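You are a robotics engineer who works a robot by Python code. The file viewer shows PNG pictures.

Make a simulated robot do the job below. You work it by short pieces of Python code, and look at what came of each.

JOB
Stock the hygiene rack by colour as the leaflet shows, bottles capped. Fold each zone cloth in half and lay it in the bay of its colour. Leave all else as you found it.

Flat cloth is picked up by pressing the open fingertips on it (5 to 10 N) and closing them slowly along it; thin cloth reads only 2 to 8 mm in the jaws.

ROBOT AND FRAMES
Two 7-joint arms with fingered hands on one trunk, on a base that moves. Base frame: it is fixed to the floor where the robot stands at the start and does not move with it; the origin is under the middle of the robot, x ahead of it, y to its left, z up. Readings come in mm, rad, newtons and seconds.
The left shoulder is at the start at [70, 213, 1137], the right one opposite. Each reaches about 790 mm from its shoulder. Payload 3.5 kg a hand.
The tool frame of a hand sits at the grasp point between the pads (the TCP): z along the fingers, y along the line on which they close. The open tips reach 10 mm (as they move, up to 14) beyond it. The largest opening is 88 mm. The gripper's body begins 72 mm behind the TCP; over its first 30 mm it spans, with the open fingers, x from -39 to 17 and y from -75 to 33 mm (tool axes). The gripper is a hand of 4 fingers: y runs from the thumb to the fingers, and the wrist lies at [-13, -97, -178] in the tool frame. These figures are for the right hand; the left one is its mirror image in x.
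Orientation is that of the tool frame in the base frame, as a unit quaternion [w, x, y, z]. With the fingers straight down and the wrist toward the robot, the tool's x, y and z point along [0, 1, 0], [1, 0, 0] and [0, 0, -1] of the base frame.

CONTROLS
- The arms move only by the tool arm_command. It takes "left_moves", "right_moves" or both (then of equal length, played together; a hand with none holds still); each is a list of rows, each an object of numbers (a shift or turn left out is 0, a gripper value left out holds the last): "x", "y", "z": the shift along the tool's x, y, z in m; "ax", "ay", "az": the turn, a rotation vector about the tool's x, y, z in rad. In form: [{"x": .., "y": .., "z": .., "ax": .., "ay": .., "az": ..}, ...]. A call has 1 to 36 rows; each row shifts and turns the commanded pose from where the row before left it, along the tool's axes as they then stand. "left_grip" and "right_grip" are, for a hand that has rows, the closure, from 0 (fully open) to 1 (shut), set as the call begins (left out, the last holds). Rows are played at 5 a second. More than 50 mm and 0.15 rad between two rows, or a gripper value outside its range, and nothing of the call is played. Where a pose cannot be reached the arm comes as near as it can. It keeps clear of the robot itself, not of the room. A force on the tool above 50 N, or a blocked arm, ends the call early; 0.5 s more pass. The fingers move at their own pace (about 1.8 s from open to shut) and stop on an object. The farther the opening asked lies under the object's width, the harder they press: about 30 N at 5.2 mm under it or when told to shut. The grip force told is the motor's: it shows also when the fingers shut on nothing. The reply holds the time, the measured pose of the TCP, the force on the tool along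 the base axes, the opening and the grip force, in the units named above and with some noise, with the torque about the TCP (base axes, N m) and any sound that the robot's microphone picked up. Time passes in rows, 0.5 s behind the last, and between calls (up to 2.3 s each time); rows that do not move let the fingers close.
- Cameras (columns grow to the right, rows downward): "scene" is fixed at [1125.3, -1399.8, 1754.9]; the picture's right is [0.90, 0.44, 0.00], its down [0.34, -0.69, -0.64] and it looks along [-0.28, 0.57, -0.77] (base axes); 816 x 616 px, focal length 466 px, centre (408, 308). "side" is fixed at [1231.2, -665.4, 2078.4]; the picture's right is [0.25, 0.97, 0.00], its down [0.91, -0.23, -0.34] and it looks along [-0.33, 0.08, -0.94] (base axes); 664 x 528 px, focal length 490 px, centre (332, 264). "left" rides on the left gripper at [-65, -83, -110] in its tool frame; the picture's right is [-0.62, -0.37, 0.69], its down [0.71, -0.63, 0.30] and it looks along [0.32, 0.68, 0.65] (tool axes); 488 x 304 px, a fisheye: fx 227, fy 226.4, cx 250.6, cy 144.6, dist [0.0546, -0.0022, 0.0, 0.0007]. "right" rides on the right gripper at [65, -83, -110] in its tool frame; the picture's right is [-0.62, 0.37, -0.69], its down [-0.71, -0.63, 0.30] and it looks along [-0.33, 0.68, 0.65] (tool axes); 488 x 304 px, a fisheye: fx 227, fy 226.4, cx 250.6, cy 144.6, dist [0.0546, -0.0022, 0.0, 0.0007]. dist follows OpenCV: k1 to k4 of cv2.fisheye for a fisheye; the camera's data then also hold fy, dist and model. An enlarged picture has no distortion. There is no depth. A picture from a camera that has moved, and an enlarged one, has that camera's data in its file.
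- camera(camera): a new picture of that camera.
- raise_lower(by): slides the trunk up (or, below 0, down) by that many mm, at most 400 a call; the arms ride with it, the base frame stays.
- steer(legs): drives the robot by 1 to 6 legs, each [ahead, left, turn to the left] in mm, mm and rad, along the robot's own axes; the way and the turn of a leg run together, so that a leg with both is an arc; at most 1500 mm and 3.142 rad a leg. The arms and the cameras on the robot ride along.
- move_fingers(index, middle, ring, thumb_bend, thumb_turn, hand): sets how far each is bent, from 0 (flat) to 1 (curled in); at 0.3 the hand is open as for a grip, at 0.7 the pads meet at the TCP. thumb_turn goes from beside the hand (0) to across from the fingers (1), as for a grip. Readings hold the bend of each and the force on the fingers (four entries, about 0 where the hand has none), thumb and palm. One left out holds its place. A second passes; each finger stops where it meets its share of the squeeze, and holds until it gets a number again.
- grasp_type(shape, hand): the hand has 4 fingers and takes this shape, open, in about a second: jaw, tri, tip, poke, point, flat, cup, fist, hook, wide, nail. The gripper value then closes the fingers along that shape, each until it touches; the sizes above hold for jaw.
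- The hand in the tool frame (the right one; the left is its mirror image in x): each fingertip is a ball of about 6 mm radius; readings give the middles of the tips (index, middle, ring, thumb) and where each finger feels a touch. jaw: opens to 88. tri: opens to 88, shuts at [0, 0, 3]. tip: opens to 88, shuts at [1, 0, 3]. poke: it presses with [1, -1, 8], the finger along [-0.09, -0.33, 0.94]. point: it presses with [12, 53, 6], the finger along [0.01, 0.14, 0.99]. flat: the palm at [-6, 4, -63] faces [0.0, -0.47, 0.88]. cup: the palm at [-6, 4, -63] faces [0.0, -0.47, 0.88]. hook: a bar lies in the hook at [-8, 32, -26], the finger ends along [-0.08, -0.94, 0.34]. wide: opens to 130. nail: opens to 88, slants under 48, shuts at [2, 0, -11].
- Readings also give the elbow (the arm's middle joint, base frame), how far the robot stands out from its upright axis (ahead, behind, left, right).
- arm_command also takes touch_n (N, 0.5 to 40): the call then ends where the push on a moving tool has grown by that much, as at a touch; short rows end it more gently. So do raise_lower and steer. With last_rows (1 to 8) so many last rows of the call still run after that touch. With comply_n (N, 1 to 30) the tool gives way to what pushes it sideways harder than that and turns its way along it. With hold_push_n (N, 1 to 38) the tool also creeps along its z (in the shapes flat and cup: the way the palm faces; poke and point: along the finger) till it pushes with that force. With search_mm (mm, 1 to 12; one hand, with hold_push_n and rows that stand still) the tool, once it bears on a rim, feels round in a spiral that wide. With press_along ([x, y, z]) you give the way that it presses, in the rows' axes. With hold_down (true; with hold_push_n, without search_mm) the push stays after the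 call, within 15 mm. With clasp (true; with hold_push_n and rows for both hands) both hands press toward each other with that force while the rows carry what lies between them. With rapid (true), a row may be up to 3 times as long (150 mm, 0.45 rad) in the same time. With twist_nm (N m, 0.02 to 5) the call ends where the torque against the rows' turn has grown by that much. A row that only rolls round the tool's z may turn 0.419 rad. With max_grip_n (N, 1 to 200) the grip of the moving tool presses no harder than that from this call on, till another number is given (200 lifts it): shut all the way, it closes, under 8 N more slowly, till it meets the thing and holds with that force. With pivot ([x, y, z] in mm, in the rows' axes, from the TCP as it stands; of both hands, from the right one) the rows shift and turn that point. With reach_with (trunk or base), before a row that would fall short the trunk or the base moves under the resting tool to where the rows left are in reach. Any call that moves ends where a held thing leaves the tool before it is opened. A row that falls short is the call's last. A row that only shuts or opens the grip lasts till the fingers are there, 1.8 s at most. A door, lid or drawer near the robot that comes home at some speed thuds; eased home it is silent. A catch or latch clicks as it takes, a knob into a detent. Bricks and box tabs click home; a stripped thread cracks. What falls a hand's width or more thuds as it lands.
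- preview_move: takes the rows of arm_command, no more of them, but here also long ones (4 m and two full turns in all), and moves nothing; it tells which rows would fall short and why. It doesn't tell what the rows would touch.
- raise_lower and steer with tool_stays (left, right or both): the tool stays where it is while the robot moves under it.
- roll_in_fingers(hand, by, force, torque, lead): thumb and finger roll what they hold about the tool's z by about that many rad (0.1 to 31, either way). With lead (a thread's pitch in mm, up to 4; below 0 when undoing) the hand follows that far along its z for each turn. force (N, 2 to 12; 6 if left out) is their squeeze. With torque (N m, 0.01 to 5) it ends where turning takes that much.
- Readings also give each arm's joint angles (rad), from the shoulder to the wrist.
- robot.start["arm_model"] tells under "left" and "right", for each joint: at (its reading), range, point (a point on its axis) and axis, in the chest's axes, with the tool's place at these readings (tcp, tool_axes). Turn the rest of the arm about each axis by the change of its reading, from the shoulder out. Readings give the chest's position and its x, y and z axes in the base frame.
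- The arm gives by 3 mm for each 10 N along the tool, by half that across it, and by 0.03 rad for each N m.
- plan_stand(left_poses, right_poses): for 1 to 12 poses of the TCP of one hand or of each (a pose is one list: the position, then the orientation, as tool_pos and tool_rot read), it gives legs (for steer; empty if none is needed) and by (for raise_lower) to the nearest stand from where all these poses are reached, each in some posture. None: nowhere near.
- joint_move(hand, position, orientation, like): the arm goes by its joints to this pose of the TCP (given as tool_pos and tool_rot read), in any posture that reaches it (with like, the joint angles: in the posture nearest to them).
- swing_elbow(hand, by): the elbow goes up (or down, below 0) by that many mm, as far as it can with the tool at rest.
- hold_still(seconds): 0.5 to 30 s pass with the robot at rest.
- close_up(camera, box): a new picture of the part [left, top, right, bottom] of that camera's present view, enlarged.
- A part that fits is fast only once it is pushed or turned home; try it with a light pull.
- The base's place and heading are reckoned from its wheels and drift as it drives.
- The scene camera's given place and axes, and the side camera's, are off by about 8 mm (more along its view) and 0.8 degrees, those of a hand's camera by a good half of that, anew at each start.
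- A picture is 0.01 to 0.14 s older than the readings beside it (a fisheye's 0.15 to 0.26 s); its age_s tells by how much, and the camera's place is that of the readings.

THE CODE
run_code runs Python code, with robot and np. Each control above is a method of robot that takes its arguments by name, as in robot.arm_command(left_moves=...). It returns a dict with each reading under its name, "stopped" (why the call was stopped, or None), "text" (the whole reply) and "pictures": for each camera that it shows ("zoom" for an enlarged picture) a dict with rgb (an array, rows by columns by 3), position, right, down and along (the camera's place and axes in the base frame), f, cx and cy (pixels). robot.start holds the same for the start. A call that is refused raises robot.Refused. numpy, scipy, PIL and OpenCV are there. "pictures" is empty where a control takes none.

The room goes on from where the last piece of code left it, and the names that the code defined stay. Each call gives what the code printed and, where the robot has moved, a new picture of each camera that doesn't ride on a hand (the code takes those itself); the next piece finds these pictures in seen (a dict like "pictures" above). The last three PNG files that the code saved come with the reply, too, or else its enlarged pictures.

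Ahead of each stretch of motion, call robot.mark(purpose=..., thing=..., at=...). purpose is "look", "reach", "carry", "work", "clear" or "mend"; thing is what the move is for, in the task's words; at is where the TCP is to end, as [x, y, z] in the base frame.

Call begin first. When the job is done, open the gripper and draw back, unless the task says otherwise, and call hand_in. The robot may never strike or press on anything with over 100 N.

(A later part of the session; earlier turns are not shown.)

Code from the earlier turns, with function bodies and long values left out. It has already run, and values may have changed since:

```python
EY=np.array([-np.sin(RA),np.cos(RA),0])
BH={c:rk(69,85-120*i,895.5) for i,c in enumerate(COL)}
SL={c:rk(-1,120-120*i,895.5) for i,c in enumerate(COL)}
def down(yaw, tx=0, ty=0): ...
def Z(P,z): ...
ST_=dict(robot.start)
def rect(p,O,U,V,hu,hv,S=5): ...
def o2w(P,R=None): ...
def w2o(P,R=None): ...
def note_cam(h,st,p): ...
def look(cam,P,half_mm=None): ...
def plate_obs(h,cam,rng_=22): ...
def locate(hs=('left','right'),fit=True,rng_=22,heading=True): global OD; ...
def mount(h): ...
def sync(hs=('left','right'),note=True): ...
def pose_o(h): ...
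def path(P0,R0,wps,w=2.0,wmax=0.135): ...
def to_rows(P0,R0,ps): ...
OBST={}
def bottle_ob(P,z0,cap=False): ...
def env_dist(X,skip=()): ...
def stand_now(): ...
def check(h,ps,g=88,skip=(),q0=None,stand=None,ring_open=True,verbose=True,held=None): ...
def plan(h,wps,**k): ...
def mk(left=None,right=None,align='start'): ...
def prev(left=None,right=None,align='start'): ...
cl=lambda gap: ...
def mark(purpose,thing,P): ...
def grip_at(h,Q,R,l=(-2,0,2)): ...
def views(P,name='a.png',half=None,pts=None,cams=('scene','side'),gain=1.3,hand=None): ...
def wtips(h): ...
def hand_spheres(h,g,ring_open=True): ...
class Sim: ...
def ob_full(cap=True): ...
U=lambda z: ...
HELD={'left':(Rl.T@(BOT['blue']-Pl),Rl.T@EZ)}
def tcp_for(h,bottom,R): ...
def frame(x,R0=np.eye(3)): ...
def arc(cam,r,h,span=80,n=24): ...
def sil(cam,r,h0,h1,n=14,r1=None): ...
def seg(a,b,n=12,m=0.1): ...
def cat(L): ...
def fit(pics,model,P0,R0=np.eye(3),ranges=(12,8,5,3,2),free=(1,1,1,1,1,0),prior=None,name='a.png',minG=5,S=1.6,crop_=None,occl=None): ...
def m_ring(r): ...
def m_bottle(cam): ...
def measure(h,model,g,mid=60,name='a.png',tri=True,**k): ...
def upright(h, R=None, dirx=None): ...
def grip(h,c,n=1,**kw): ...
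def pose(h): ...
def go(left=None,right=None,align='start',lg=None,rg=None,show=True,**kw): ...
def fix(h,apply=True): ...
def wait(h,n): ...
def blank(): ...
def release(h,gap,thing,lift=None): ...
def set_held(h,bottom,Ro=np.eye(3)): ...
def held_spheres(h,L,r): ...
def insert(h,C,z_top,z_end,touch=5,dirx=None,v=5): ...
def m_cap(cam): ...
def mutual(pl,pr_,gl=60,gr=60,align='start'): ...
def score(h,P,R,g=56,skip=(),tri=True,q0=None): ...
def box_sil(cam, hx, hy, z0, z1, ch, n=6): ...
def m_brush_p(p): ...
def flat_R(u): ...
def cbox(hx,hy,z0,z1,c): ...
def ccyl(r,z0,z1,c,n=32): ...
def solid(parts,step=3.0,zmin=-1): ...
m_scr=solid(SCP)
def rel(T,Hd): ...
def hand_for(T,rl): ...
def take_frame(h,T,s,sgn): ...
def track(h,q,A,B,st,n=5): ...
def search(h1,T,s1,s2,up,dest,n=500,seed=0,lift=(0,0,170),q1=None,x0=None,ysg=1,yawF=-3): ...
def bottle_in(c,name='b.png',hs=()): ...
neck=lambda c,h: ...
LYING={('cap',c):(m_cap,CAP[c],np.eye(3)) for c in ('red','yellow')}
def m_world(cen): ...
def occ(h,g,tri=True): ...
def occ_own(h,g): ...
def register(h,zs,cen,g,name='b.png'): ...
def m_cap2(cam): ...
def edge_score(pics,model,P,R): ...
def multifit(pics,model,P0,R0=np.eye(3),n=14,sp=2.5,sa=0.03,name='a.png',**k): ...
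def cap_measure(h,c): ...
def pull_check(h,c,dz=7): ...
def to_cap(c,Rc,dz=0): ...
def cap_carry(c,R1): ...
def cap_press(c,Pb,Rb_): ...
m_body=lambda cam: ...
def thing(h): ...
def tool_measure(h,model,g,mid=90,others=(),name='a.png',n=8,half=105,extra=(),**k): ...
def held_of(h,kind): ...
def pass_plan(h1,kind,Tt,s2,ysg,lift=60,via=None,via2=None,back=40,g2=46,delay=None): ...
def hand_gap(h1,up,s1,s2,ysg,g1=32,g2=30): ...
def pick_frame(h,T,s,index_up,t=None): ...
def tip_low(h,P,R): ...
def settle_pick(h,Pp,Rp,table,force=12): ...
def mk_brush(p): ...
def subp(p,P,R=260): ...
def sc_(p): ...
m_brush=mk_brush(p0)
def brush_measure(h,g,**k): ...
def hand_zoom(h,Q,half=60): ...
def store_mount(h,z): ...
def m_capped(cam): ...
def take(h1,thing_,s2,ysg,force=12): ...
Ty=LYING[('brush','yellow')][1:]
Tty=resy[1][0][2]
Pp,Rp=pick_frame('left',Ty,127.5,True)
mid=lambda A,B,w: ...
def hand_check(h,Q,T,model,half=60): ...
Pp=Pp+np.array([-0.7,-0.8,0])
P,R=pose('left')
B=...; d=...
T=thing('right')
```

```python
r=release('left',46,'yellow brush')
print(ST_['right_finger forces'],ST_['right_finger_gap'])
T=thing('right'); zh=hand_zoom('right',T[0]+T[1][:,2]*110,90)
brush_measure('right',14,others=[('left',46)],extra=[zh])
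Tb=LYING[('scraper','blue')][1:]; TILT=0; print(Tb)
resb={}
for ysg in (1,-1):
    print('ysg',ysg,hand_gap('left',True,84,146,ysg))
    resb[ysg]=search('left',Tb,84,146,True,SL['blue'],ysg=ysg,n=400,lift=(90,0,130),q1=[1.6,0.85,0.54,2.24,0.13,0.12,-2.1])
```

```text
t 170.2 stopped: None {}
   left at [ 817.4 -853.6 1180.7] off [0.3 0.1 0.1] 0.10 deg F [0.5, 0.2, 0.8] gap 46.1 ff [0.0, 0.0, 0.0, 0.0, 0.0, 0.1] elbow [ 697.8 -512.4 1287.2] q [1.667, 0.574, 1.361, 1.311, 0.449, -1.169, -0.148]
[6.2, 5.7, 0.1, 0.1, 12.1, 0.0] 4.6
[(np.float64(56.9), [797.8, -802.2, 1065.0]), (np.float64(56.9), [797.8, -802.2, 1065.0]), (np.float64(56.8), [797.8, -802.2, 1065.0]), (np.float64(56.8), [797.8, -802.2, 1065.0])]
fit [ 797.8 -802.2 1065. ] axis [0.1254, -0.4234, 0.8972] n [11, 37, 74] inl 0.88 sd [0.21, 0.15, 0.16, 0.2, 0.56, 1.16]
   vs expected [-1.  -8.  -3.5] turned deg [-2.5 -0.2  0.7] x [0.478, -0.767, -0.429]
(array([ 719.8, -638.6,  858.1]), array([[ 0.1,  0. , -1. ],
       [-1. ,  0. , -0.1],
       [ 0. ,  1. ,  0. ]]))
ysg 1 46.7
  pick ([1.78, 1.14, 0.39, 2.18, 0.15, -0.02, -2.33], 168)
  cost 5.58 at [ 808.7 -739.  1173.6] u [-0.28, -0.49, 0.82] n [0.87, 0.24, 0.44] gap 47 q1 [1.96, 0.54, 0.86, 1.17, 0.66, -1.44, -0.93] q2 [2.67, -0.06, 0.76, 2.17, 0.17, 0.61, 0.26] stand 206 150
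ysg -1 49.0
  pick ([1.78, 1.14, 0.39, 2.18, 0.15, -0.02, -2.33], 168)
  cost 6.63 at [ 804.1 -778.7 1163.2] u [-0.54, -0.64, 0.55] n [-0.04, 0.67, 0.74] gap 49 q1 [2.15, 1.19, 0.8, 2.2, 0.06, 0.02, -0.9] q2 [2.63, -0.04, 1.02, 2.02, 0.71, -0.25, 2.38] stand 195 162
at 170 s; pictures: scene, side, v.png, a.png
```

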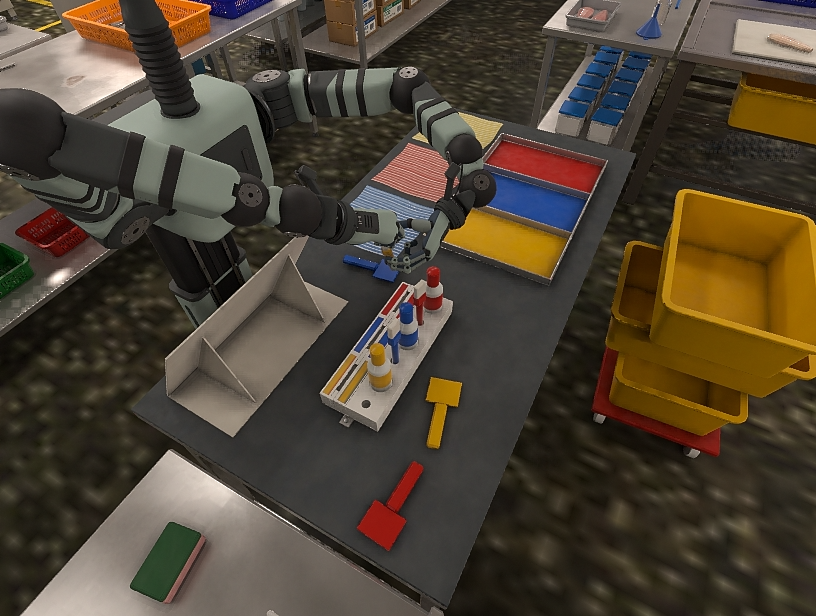

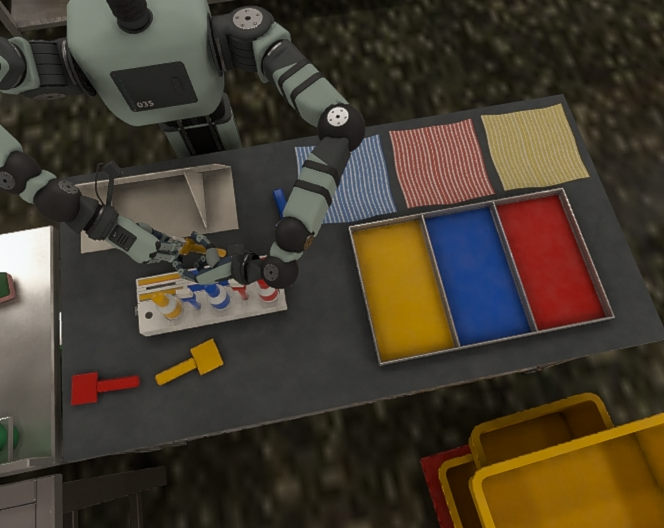

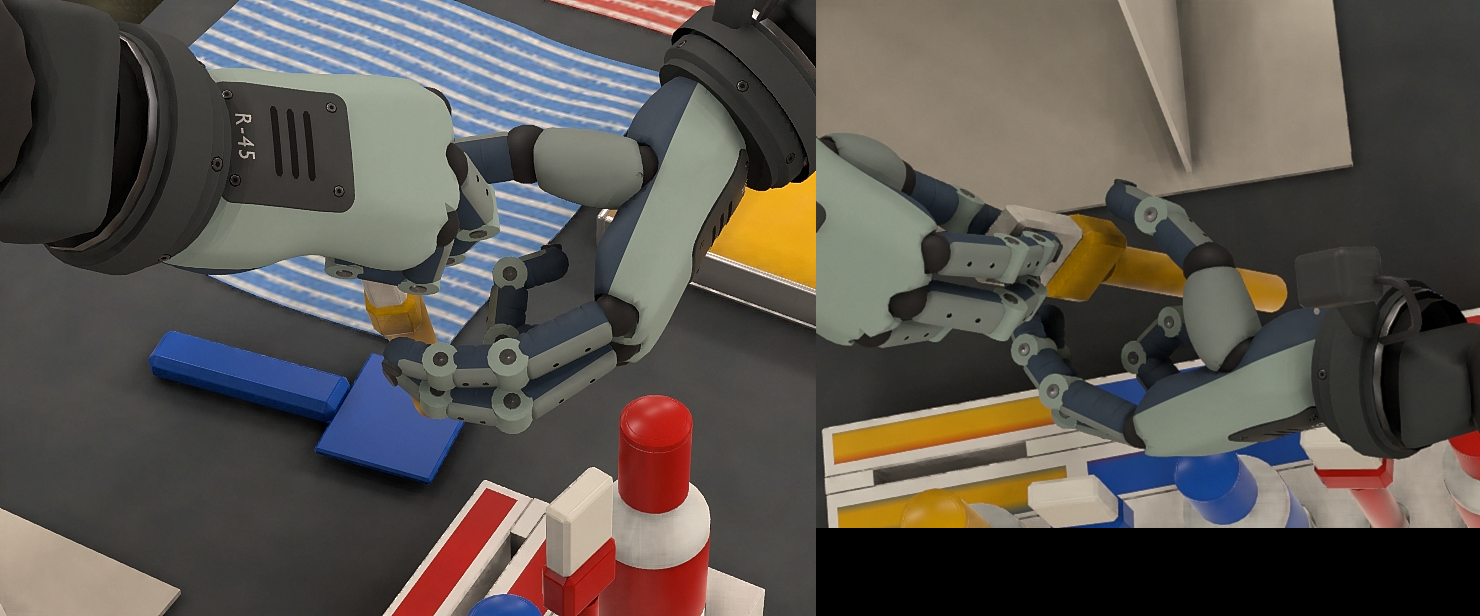

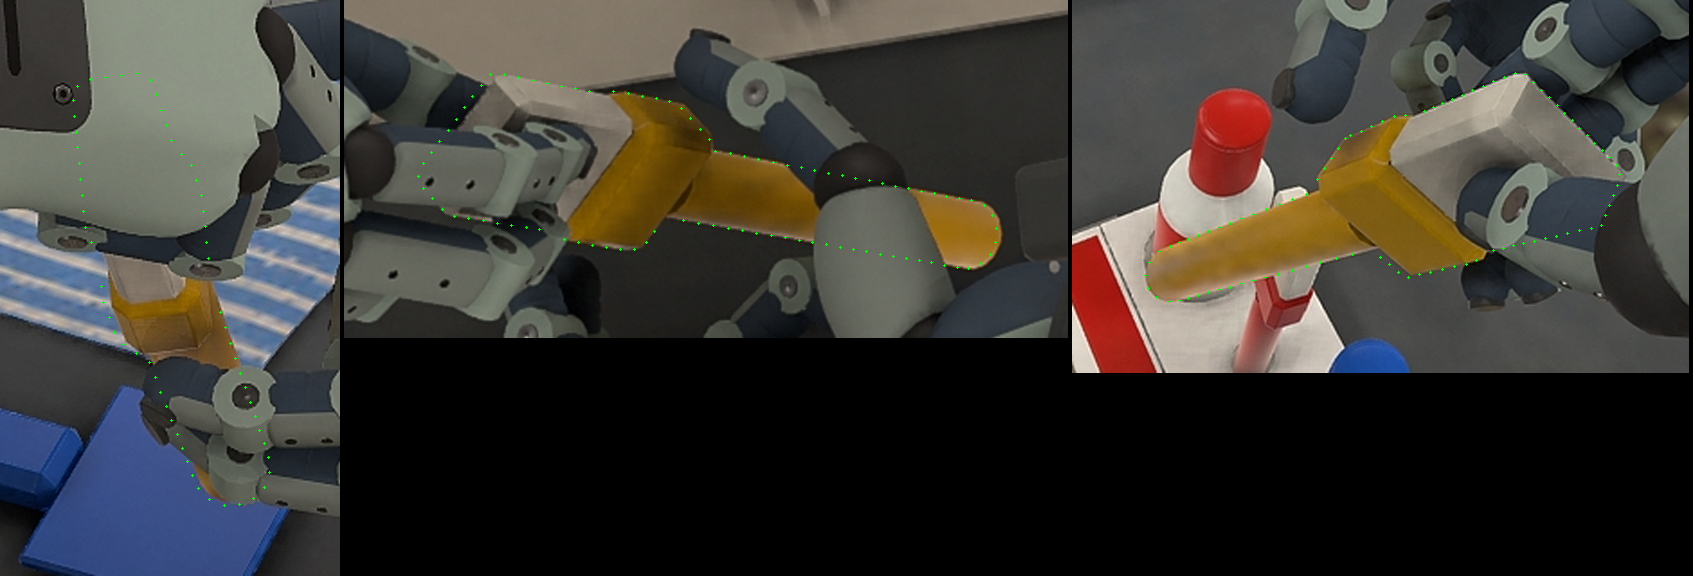

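```python
P,R=pose('left'); TILT=0
Pp,Rp=pick_frame('left',Tb,84,True); Pp=Pp+U(850.1+1.6-tip_low('left',Pp,Rp)); print(Pp)
pl=plan('left',[(P-R[:,2]*42,R,22),(np.array([760,-700,1090.]),mid(R,Rp,0.55)),(Pp+np.array([15,-5,90]),Rp),(Pp+U(32),Rp,25)])
R1=upright('right',down(-3),dirx=EY)
pr_=wait('right',2)+plan('right',[(tcp_for('right',np.array([805,-985,1045.]),R1),R1),(tcp_for('right',Z(BH['yellow'],1005),R1),R1),(tcp_for('right',Z(BH['yellow'],908),R1),R1,30)])
n=max(len(pl),len(pr_))+1; pl+=pl[-1:]*(n-len(pl)); pr_+=pr_[-1:]*(n-len(pr_))
hs=held_of('right','brush')
check('right',pr_,g=14,ring_open=False,held=hs); check('left',pl,g=46,ring_open=False); mutual(pl,pr_,46,14)
c,r_=hand_spheres('left',46,False)
print([round((np.linalg.norm((a[0]+hs[0]@a[1].T)[:,None]-(b[0]+c@b[1].T)[None],axis=2)-hs[1][:,None]-r_[None]).min()) for a,b in zip(pr_,pl)])
r=prev(pl,pr_)
```

```text
[ 635.8 -645.4  861.6]
right 21 rows; ik err 0.1 arm-stand 161 lim 0.04 {'rack': (12, 14), 'bottle yellow': (26, 9), 'brush blue': (29, 6)} q end [2.53, 0.15, 0.26, 2.12, 0.27, 0.24, 0.02]
left 21 rows; ik err 0.1 arm-stand 154 lim 0.18 {'table': (35, 19)} q end [2.04, 1.09, 0.17, 2.27, 0.11, -0.03, -2.26]
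hand to hand (24, 0)
[5, 14, 26, 38, 59, 93, 132, 171, 208, 247, 276, 292, 305, 319, 335, 352, 366, 375, 379, 381, 381]
preview: every row is in reach
left
at 170 s; pictures: scene, side
```

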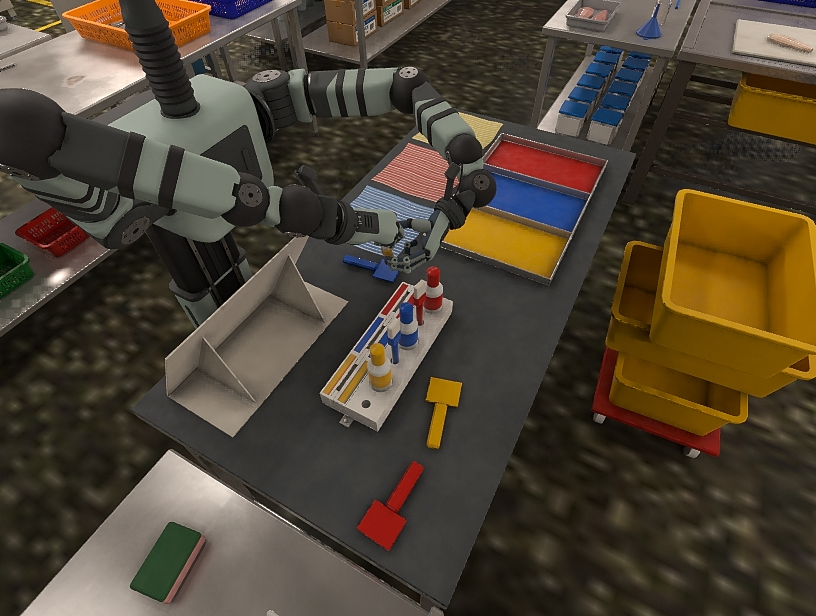

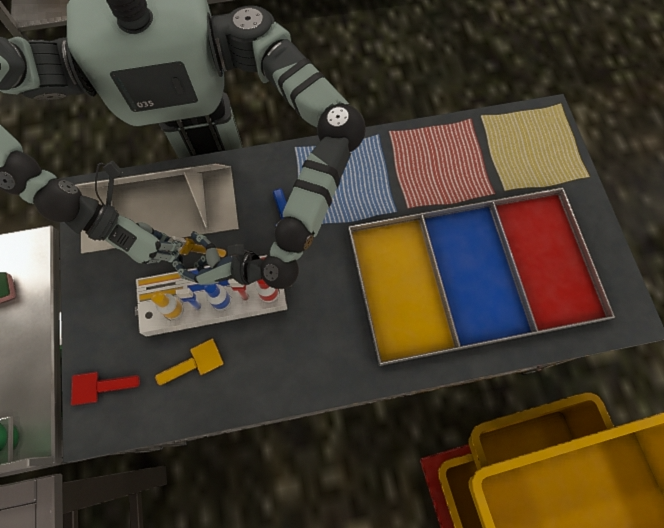

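```python
mark('carry','yellow brush',pr_[-1][0]); go(pl,pr_)
T=thing('right'); zw=hand_zoom('right',BH['yellow']+np.array([-20,40,0]),120); zh=hand_zoom('right',T[0]+T[1][:,2]*50,70)
zw,zh=register('right',[zw,zh],BH['yellow'],14); store_mount('right',zh)
brush_measure('right',14,extra=[zh])
```

```text
t 174.6 stopped: None {}
   left at [ 635.9 -645.4  893.3] off [ 0.3  0.  -0.7] 0.44 deg F [-0.7, 0.3, -0.1] gap 46.1 ff [0.0, 0.0, 0.1, 0.0, 0.0, 0.0] elbow [ 577.5 -378.7 1304. ] q [2.016, 1.117, 0.208, 2.258, 0.127, -0.033, -2.281]
   right at [  843.2 -1030.3  1073.7] off [-2.3  0.9  0.3] 0.35 deg F [-0.5, -0.2, 0.2] gap 5.2 ff [6.9, 5.6, 0.1, 0.1, 12.5, 0.0] elbow [  591.2 -1102.9  1493.6] q [2.532, 0.138, 0.26, 2.119, 0.265, 0.234, 0.03]
fit [  842.3 -1030.8   896.4] axis [-0.0114, -0.0035, 0.9999] n [630, 232] inl 0.85 sd [0.08, 0.07, 0.2, 0.08, 0.08, 0.08]
   camera moved [3.1 1.2 0.1] deg [-0.2, 0.65, -0.11]
   mount right [array([  70.8,  -81.7, -115.2])]
[(np.float64(62.7), [838.3, -1026.0, 908.5]), (np.float64(62.7), [838.3, -1026.0, 908.5]), (np.float64(62.7), [838.3, -1026.0, 908.5]), (np.float64(62.7), [838.3, -1026.0, 908.5])]
fit [  838.3 -1026.1   908.5] axis [0.0209, -0.0188, 0.9996] n [46, 53, 55] inl 0.86 sd [0.1, 0.11, 0.27, 0.1, 0.09, 1.81]
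   vs expected [-2.5  4.4  0.4] turned deg [ 1.1  1.1 -0.7] x [-0.067, -0.998, -0.017]
at 175 s; pictures: scene, side, b.png, v.png, a.png
```

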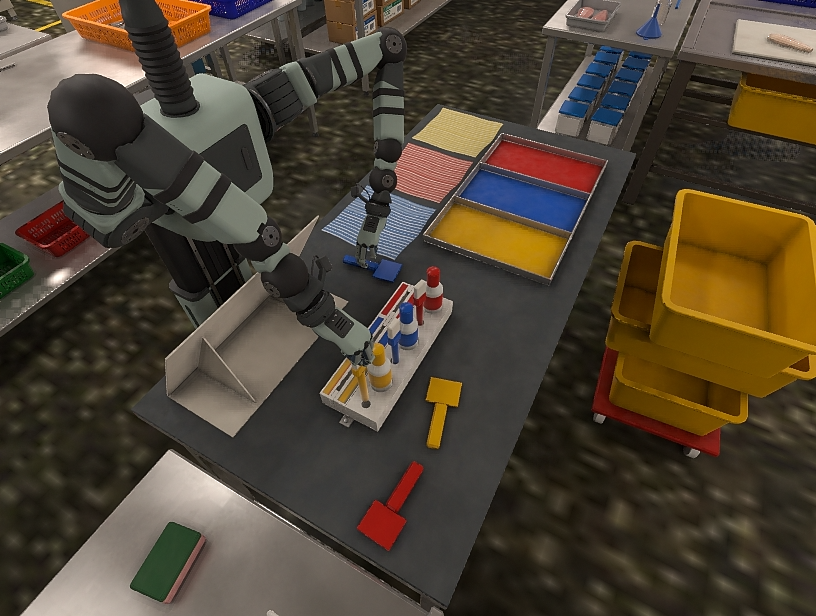

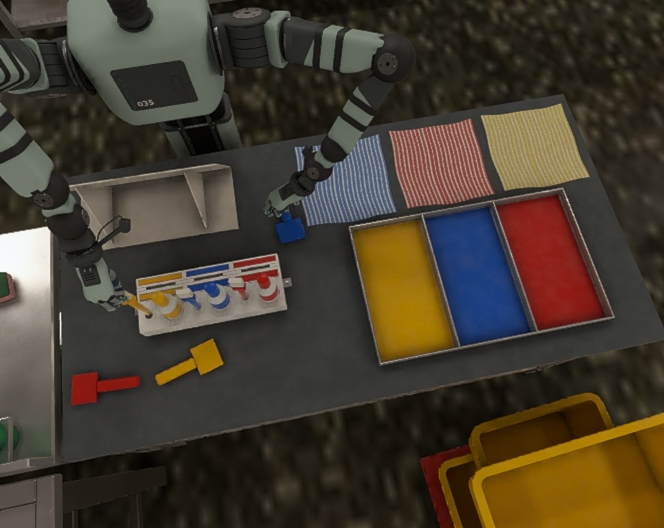

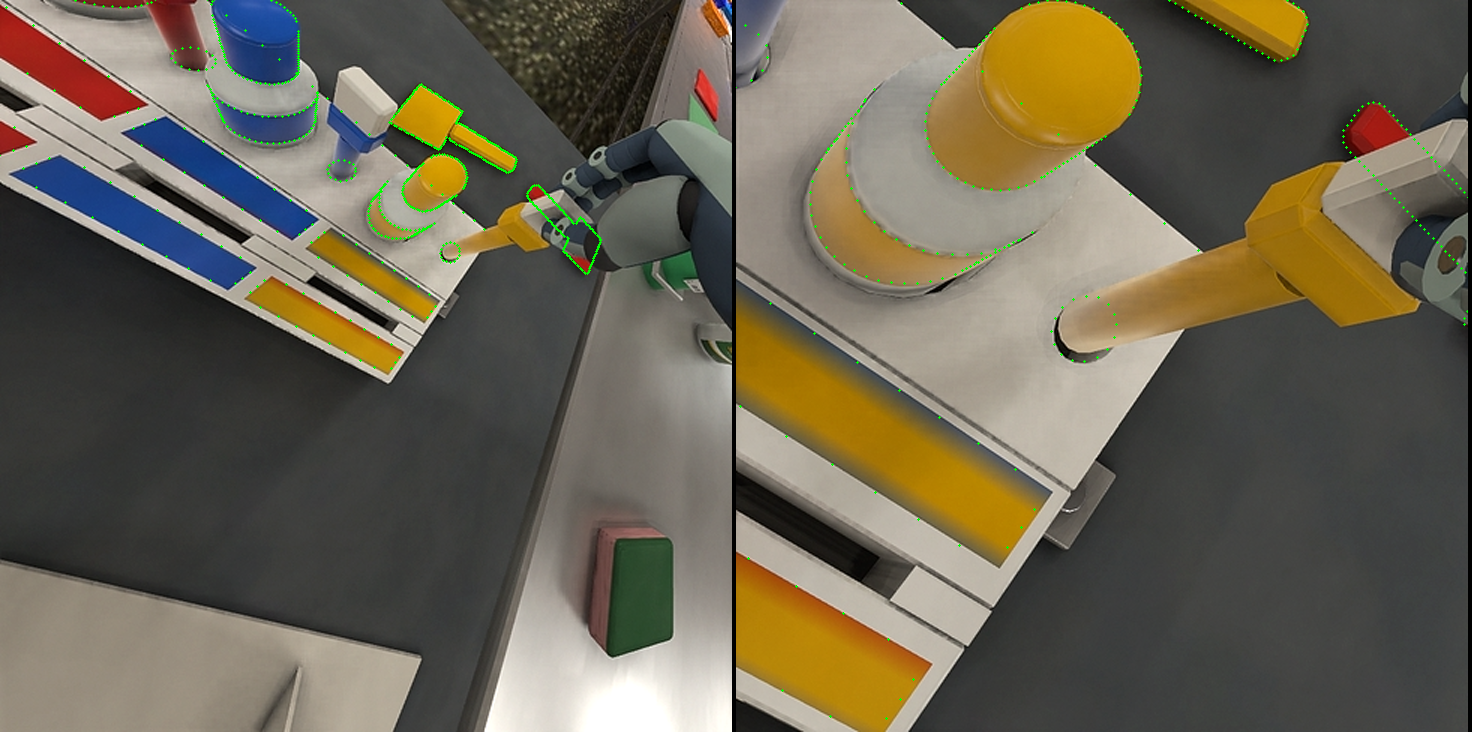

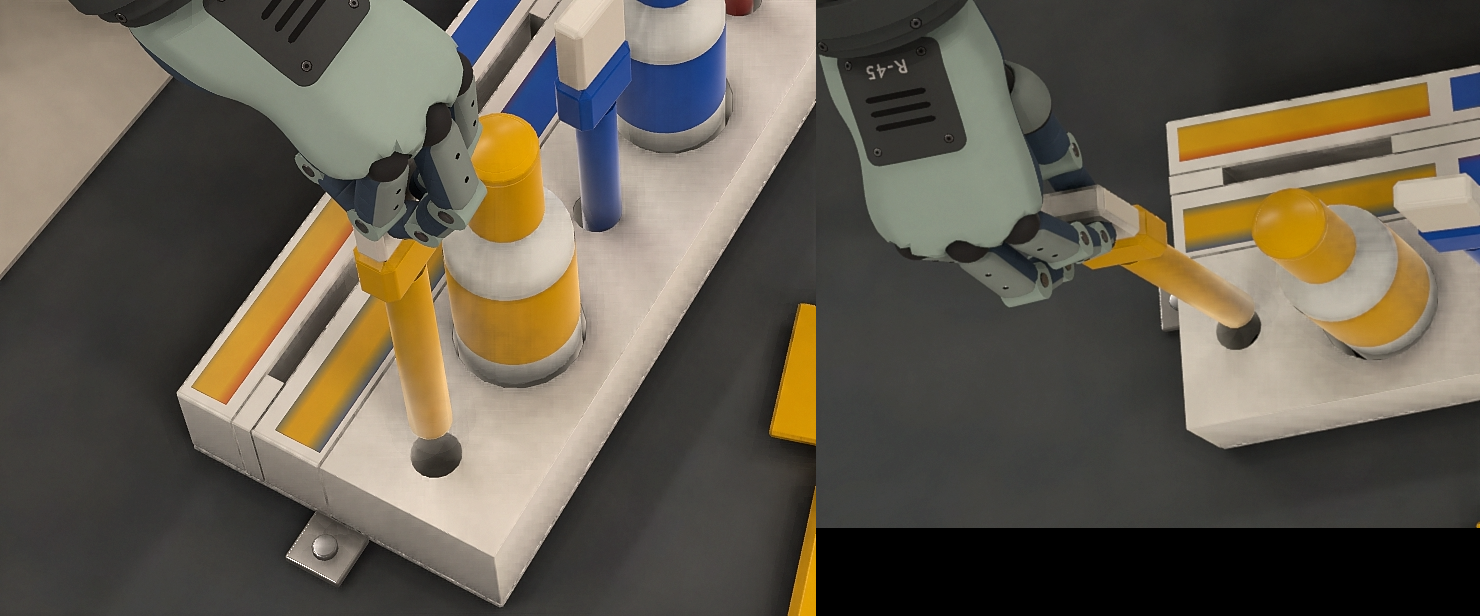

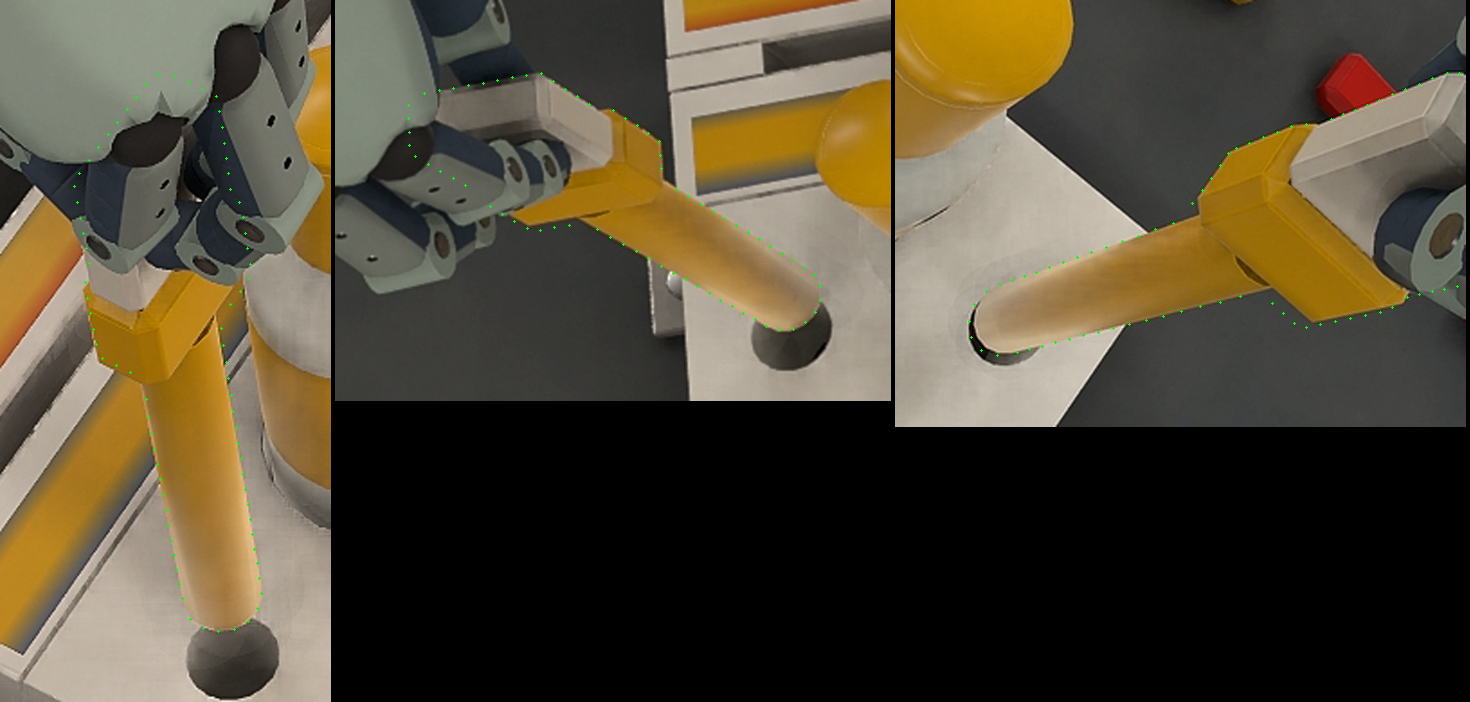

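```python
def dip(h,C,meas,name,z1=898.3,tol=2.8):
    P,R=pose(h); ps=plan(h,[(tcp_for(h,Z(C,z1),R),R,6)],w=1); ps+=ps[-1:]
    mark('carry',name,tcp_for(h,Z(C,854),R)); go(**{h:ps}); b,Ro=meas(); e=np.linalg.norm((b-C)[:2]); print('off centre',(b-C)[:2]); return e<tol
def sink(h,C,dirx=EY,z0=896.5,zend=851.5):
    P,R=pose(h); R1=upright(h,dirx=dirx)
    ps=plan(h,[(tcp_for(h,Z(C,z0),R),R,3),(tcp_for(h,Z(C,888),R),R,5),(tcp_for(h,Z(C,zend),R1),R1,5)],w=1)
    r=go(**{h:ps},touch_n=4); print('bottom',thing(h)[0]); return r
def mb():
    T=thing('right'); zh=hand_zoom('right',T[0]+T[1][:,2]*50,70); return brush_measure('right',14,extra=[zh])
if dip('right',BH['yellow'],mb,'yellow brush'):
    sink('right',BH['yellow']); views(Z(BH['yellow'],950),half=90)
```

```text
t 175.7 stopped: None {}
   right at [  846.7 -1035.   1063.6] off [-0.2  0.1  0.5] 0.20 deg F [0.1, -0.5, -1.0] gap 5.2 ff [6.8, 5.6, 0.0, 0.0, 12.5, 0.0] elbow [  599.  -1105.5  1487.8] q [2.496, 0.145, 0.246, 2.1, 0.251, 0.255, 0.009]
[(np.float64(65.5), [842.1, -1031.0, 898.0]), (np.float64(65.5), [842.1, -1031.0, 898.0]), (np.float64(65.4), [842.1, -1031.0, 897.9]), (np.float64(65.4), [842.1, -1031.0, 898.0])]
fit [  842.1 -1031.    897.9] axis [0.02, -0.0189, 0.9996] n [45, 54, 59] inl 0.85 sd [0.1, 0.11, 0.29, 0.11, 0.1, 1.61]
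   vs expected [ 0.5 -0.2 -0.6] turned deg [-0.  -0.1 -1.5] x [-0.085, -0.996, -0.017]
off centre [ 0.2 -0.1]
t 178.6 stopped: stopped in row 11 (right hand): the force on the tool changed by as much as was asked; the commanded pose now lies on the row's line, as far along as the tool got {'stopped in row 11 (right hand)': "the force on the tool changed by as much as was asked; the commanded pose now lies on the row's line, as far along as the tool got"}
   right at [  844.2 -1031.5  1022.2] off [1.  0.2 4.9] 0.15 deg F [0.1, 0.0, 0.5] gap 4.9 ff [6.3, 5.7, 0.1, 0.1, 12.1, 0.1] elbow [  626.1 -1096.6  1464. ] q [2.368, 0.11, 0.241, 2.096, 0.248, 0.4, 0.019]
bottom [  842.6 -1030.4   856.4]
at 179 s; pictures: scene, side, v.png, a.png
```

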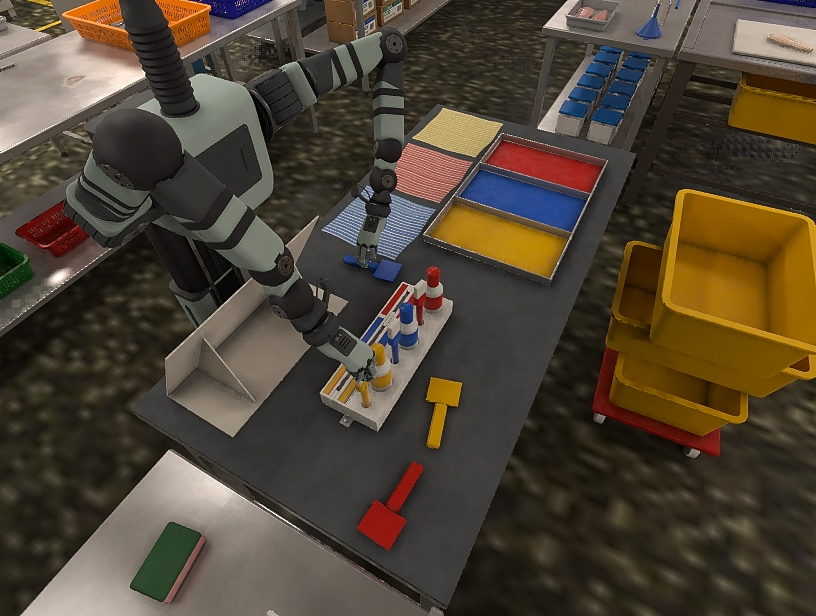

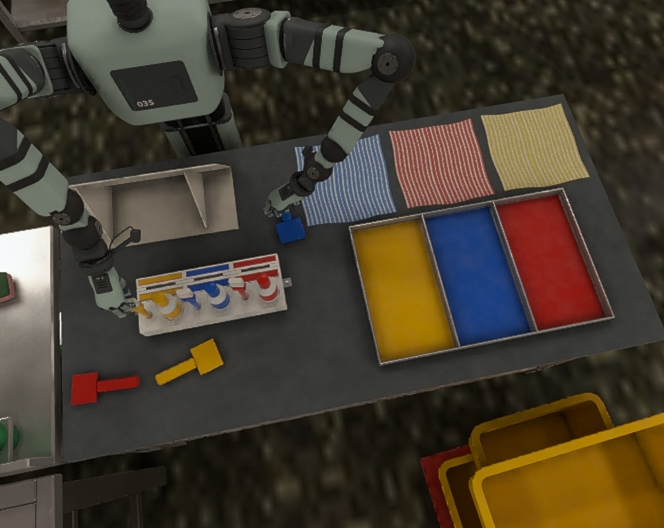

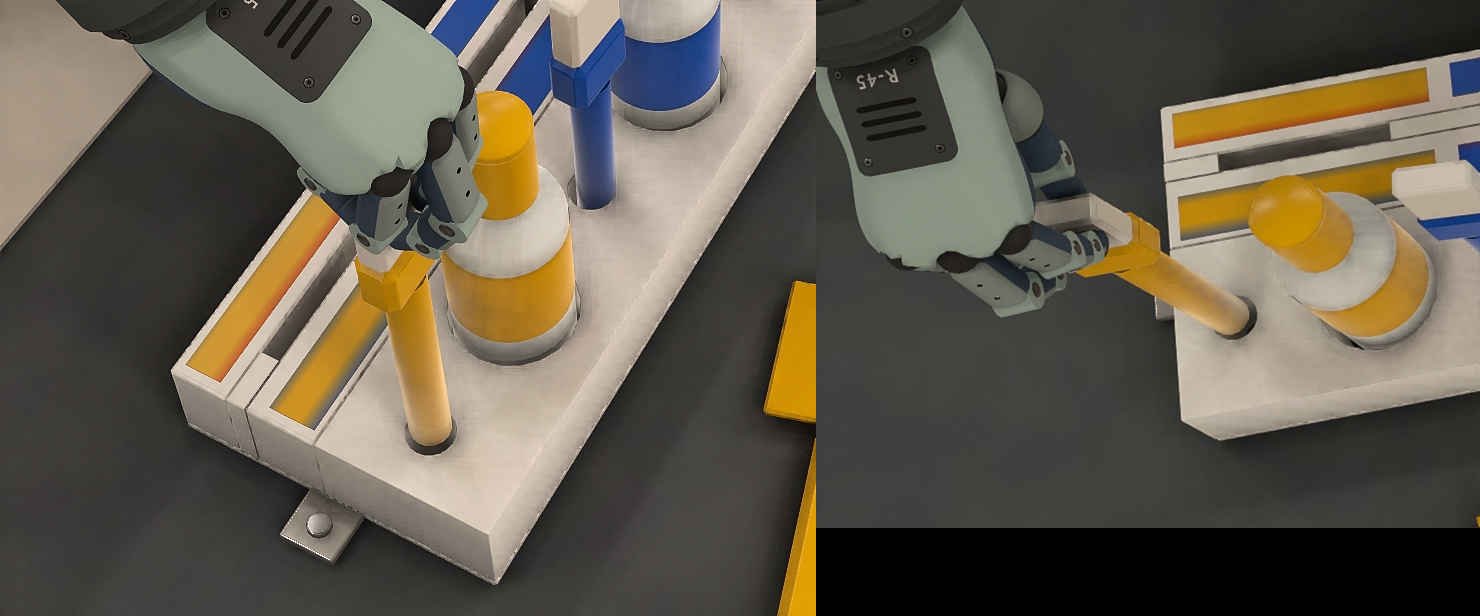

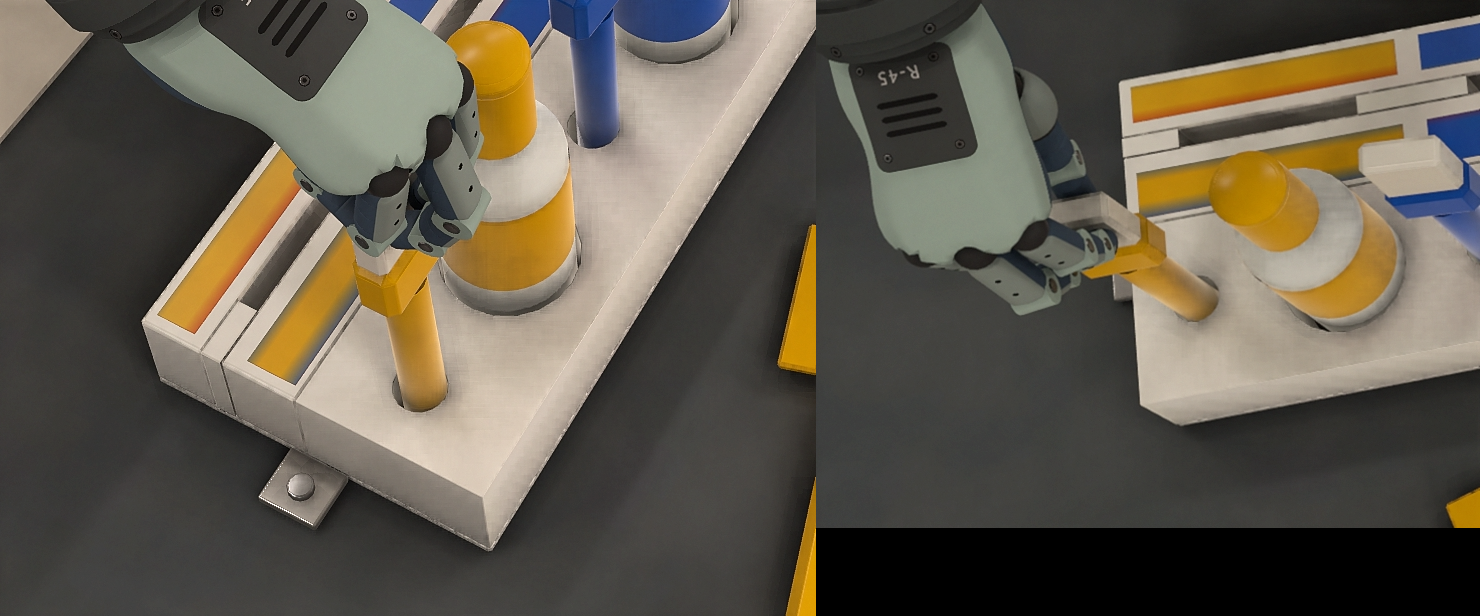

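```python
fix('left',apply=False); Q=Tb[0]+Tb[1][:,2]*84
V=views(Q+U(15),half=70,pts=wtips('left')); zh=hand_check('left',Q,Tb,m_scr,70)
```

```text
left plate [('side', 0.96), ('scene', 0.94)] seen-expected [ 0.7  0.1 -0.9] total bias [-0.5  0.8  0.6]
at 179 s; pictures: a.png, b.png
```

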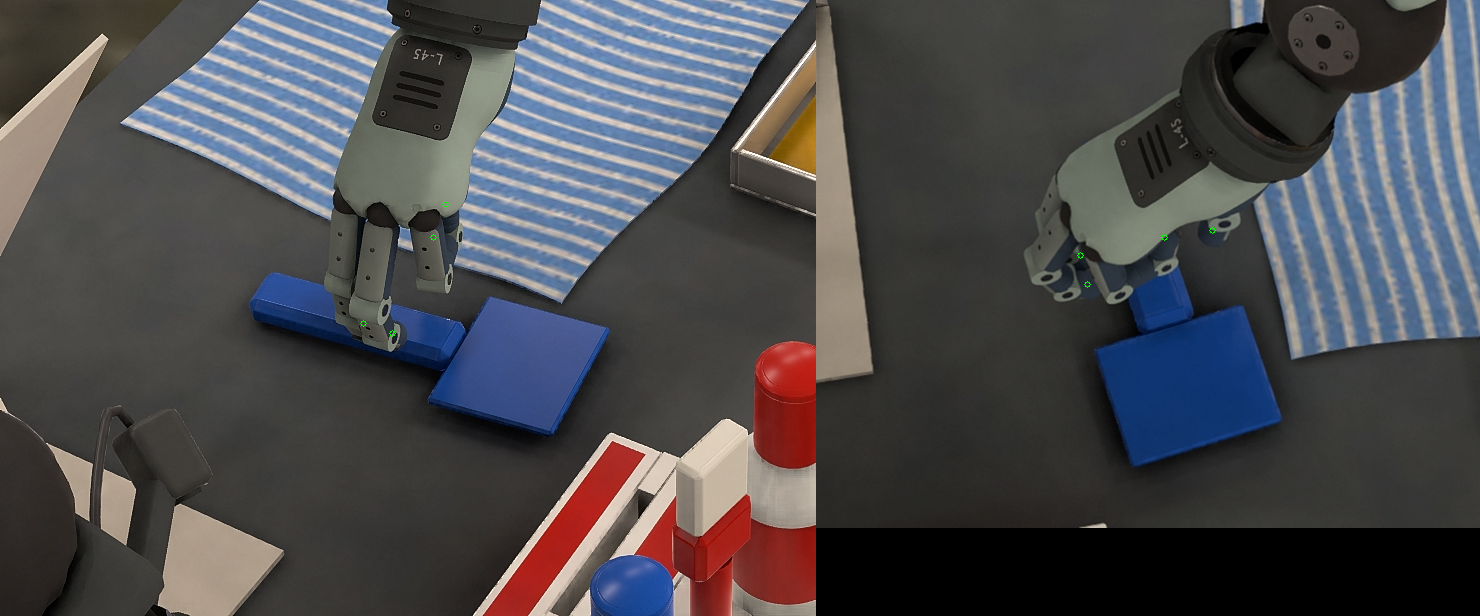

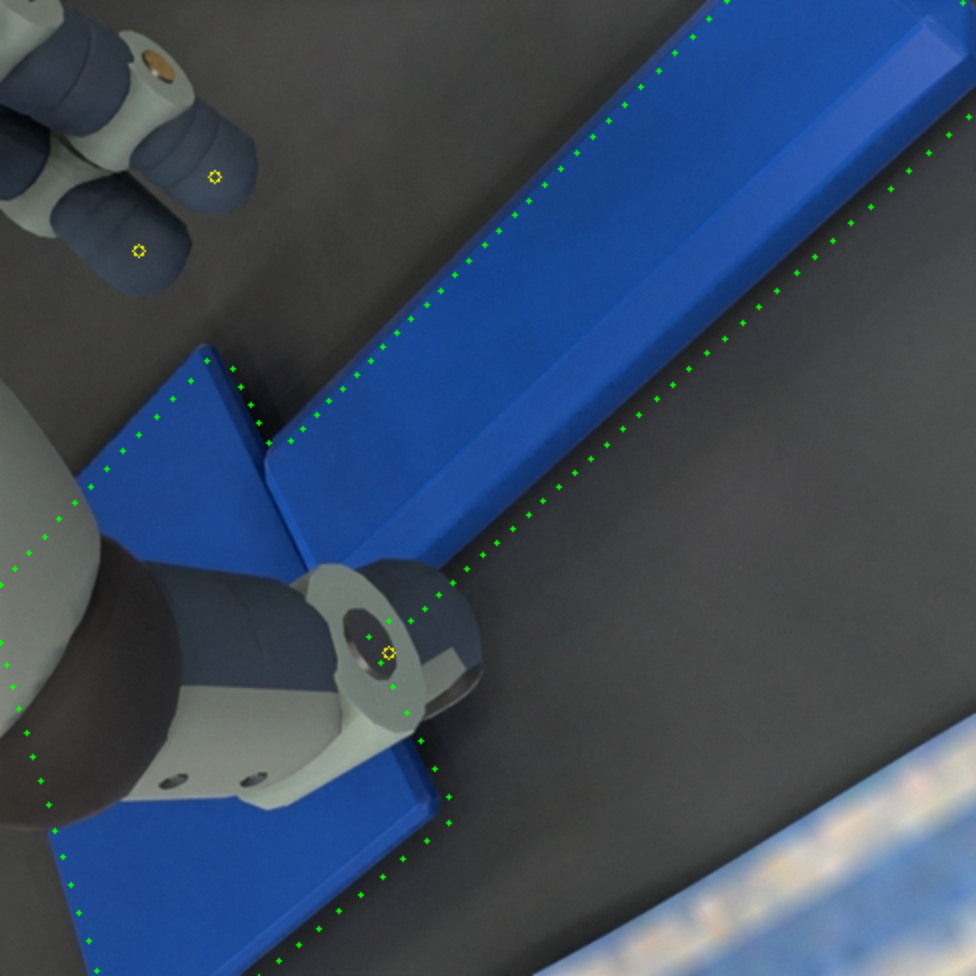

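```python
OBST['brush yellow']=[(BH['yellow'][:2],9,855,970),(BH['yellow'][:2],17,970,1030)]
Pp=Pp+U(0.4)
mark('reach','blue scraper',Pp)
pl=plan('left',[(Pp+U(7),Rp,14),(Pp,Rp,5)],w=1.3)
go(left=pl,right=wait('right',len(pl)),rg=cl(42)); print(wtips('left')[:,2],ST_['right_finger_gap'])
Ttb=resb[1][0][2]; Cb=take_frame('right',Ttb,146,1); Cbw=(Cb[0]-Cb[1][:,2]*65,Cb[1]); print(Cbw[0])
P,R=pose('right')
pr_=plan('right',[(P+U(45),R,25),(np.array([835,-990,1130.]),mid(R,Cb[1],0.25)),(Cbw[0]+np.array([15,-50,0]),Cbw[1])])
check('right',pr_,g=42,ring_open=False); prev(wait('left',len(pr_)),pr_)
views(Pp,half=70,pts=wtips('left'))
```

```text
t 180.0 stopped: None {}
   left at [ 635.9 -645.2  862. ] off [ 0.1  0.5 -0.1] 0.23 deg F [0.7, 0.0, 0.8] gap 46.1 ff [0.0, 0.3, 0.0, 0.1, 0.0, 0.0] elbow [ 592.6 -388.3 1282.5] q [1.843, 1.054, 0.262, 2.176, 0.035, -0.017, -2.302]
   right at [  844.1 -1031.4  1022.2] off [-0.3  0.2 -0. ] 0.08 deg F [-0.2, -0.1, 1.0] gap 36.5 ff [0.0, 0.1, 0.0, 0.1, 0.0, 0.0] elbow [  626.1 -1096.6  1464. ] q [2.368, 0.11, 0.243, 2.096, 0.248, 0.401, 0.019]
[859.  859.  908.7 860.7] 36.5
[ 781.7 -784.2 1251.5]
right 10 rows; ik err 0.0 arm-stand 133 lim 0.13 {'brush yellow': (0, 0)} q end [2.84, 0.24, 0.58, 2.3, -0.0, 0.42, 0.01]
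preview: every row is in reach
left
at 180 s; pictures: scene, side, a.png
```

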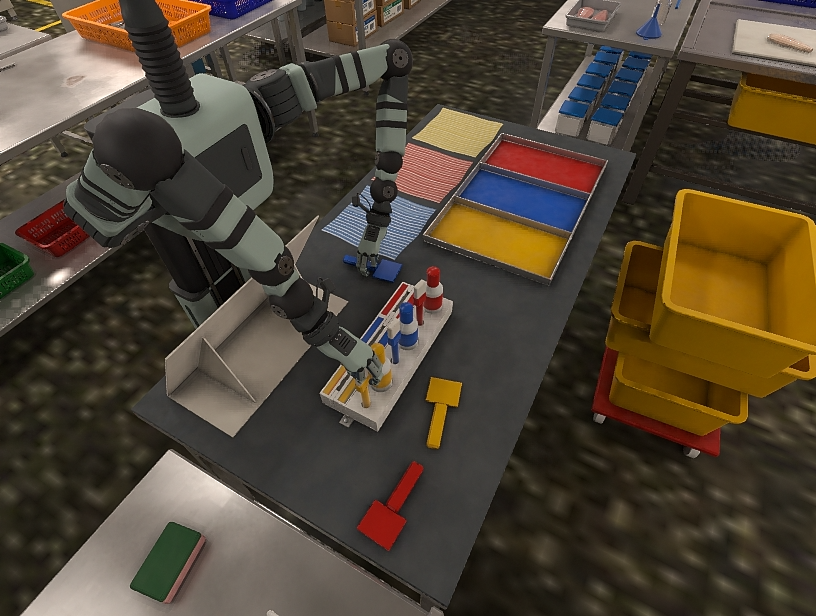

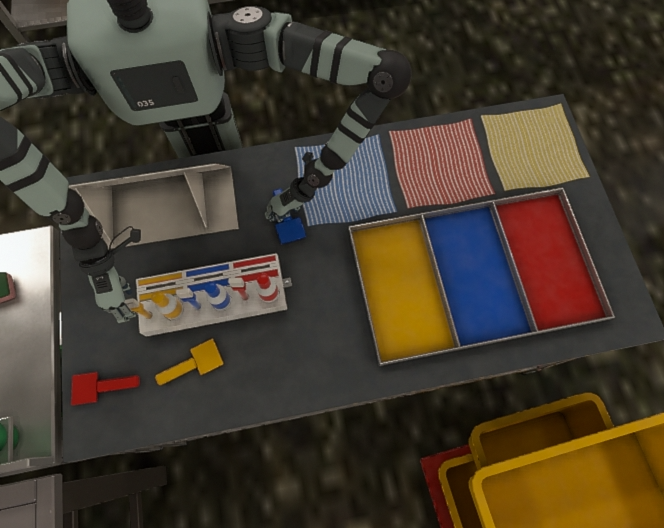

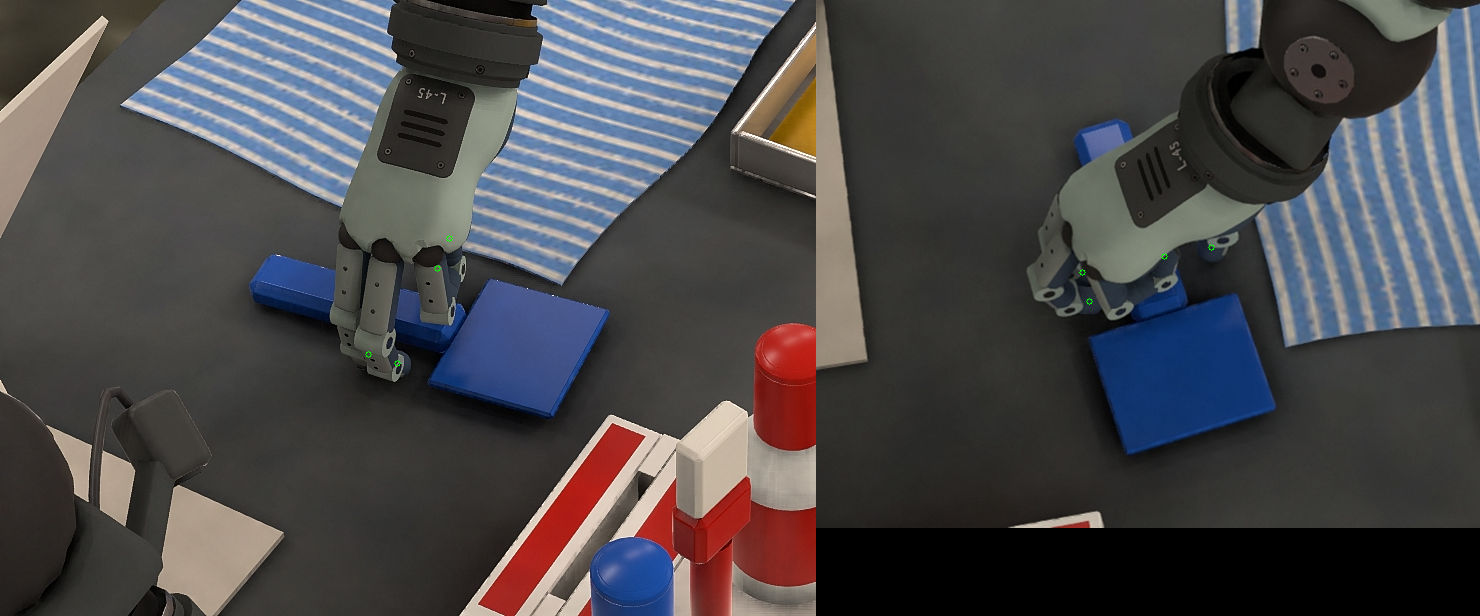

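```python
r=go(wait('left',len(pr_)),pr_,lg=1,max_grip_n=12)
print(r.get('left_touch'),ST_['left_fingertips'])
set_held('left',*Tb); LYING.pop(('scraper','blue'))
P,R=pose('left'); B=hand_for(Ttb,(HELD['left'][0],HELD['left'][2]))
d,B,Cc=pass_plan('left','scraper',Ttb,146,1,lift=45,via=[(np.array([700,-655,1000.]),mid(R,B[1],0.15)),(np.array([755,-680,1110.]),mid(R,B[1],0.55))],g2=42)
zh=hand_check('left',Q,Tb,m_scr,70)
```

```text
t 183.2 stopped: None {}
   left at [ 635.6 -645.7  862. ] off [-0.8 -1.2 -0. ] 0.21 deg F [-0.2, -0.4, -0.1] gap 20.2 ff [5.7, 5.7, 0.0, 0.1, 11.4, 0.0] elbow [ 595.9 -390.  1282. ] q [1.841, 1.051, 0.264, 2.178, 0.033, -0.016, -2.299]
   right at [ 796.8 -834.5 1250.9] off [ 0.3 -0.9 -1.6] 0.30 deg F [-0.5, -0.5, -1.2] gap 39.2 ff [0.1, 0.1, 0.0, 0.0, 0.0, 0.0] elbow [  518.8 -1136.3  1532.2] q [2.787, 0.302, 0.663, 2.302, 0.098, 0.438, -0.007]
[[-6.4, 10.9, 3.4], [8.4, 10.4, 3.6], None, [-0.7, -15.0, 1.9]] [[-6.4, 15.5, 3.3], [7.7, 15.4, 3.2], [20.6, -3.5, -55.2], [0.2, -18.8, 2.0]]
left 17 rows; ik err 0.1 arm-stand 161 lim 0.23 {'table': (0, 0), 'rack': (38, 2)} q end [1.97, 0.55, 0.81, 1.19, 0.46, -1.45, -0.76]
right 17 rows; ik err 0.1 arm-stand 174 lim 0.17 {} q end [2.75, 0.07, 0.78, 2.23, 0.19, 0.52, 0.22]
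thing to taker 27
hand to hand (84, 15)
preview: every row is in reach
left
at 183 s; pictures: scene, side, b.png
```

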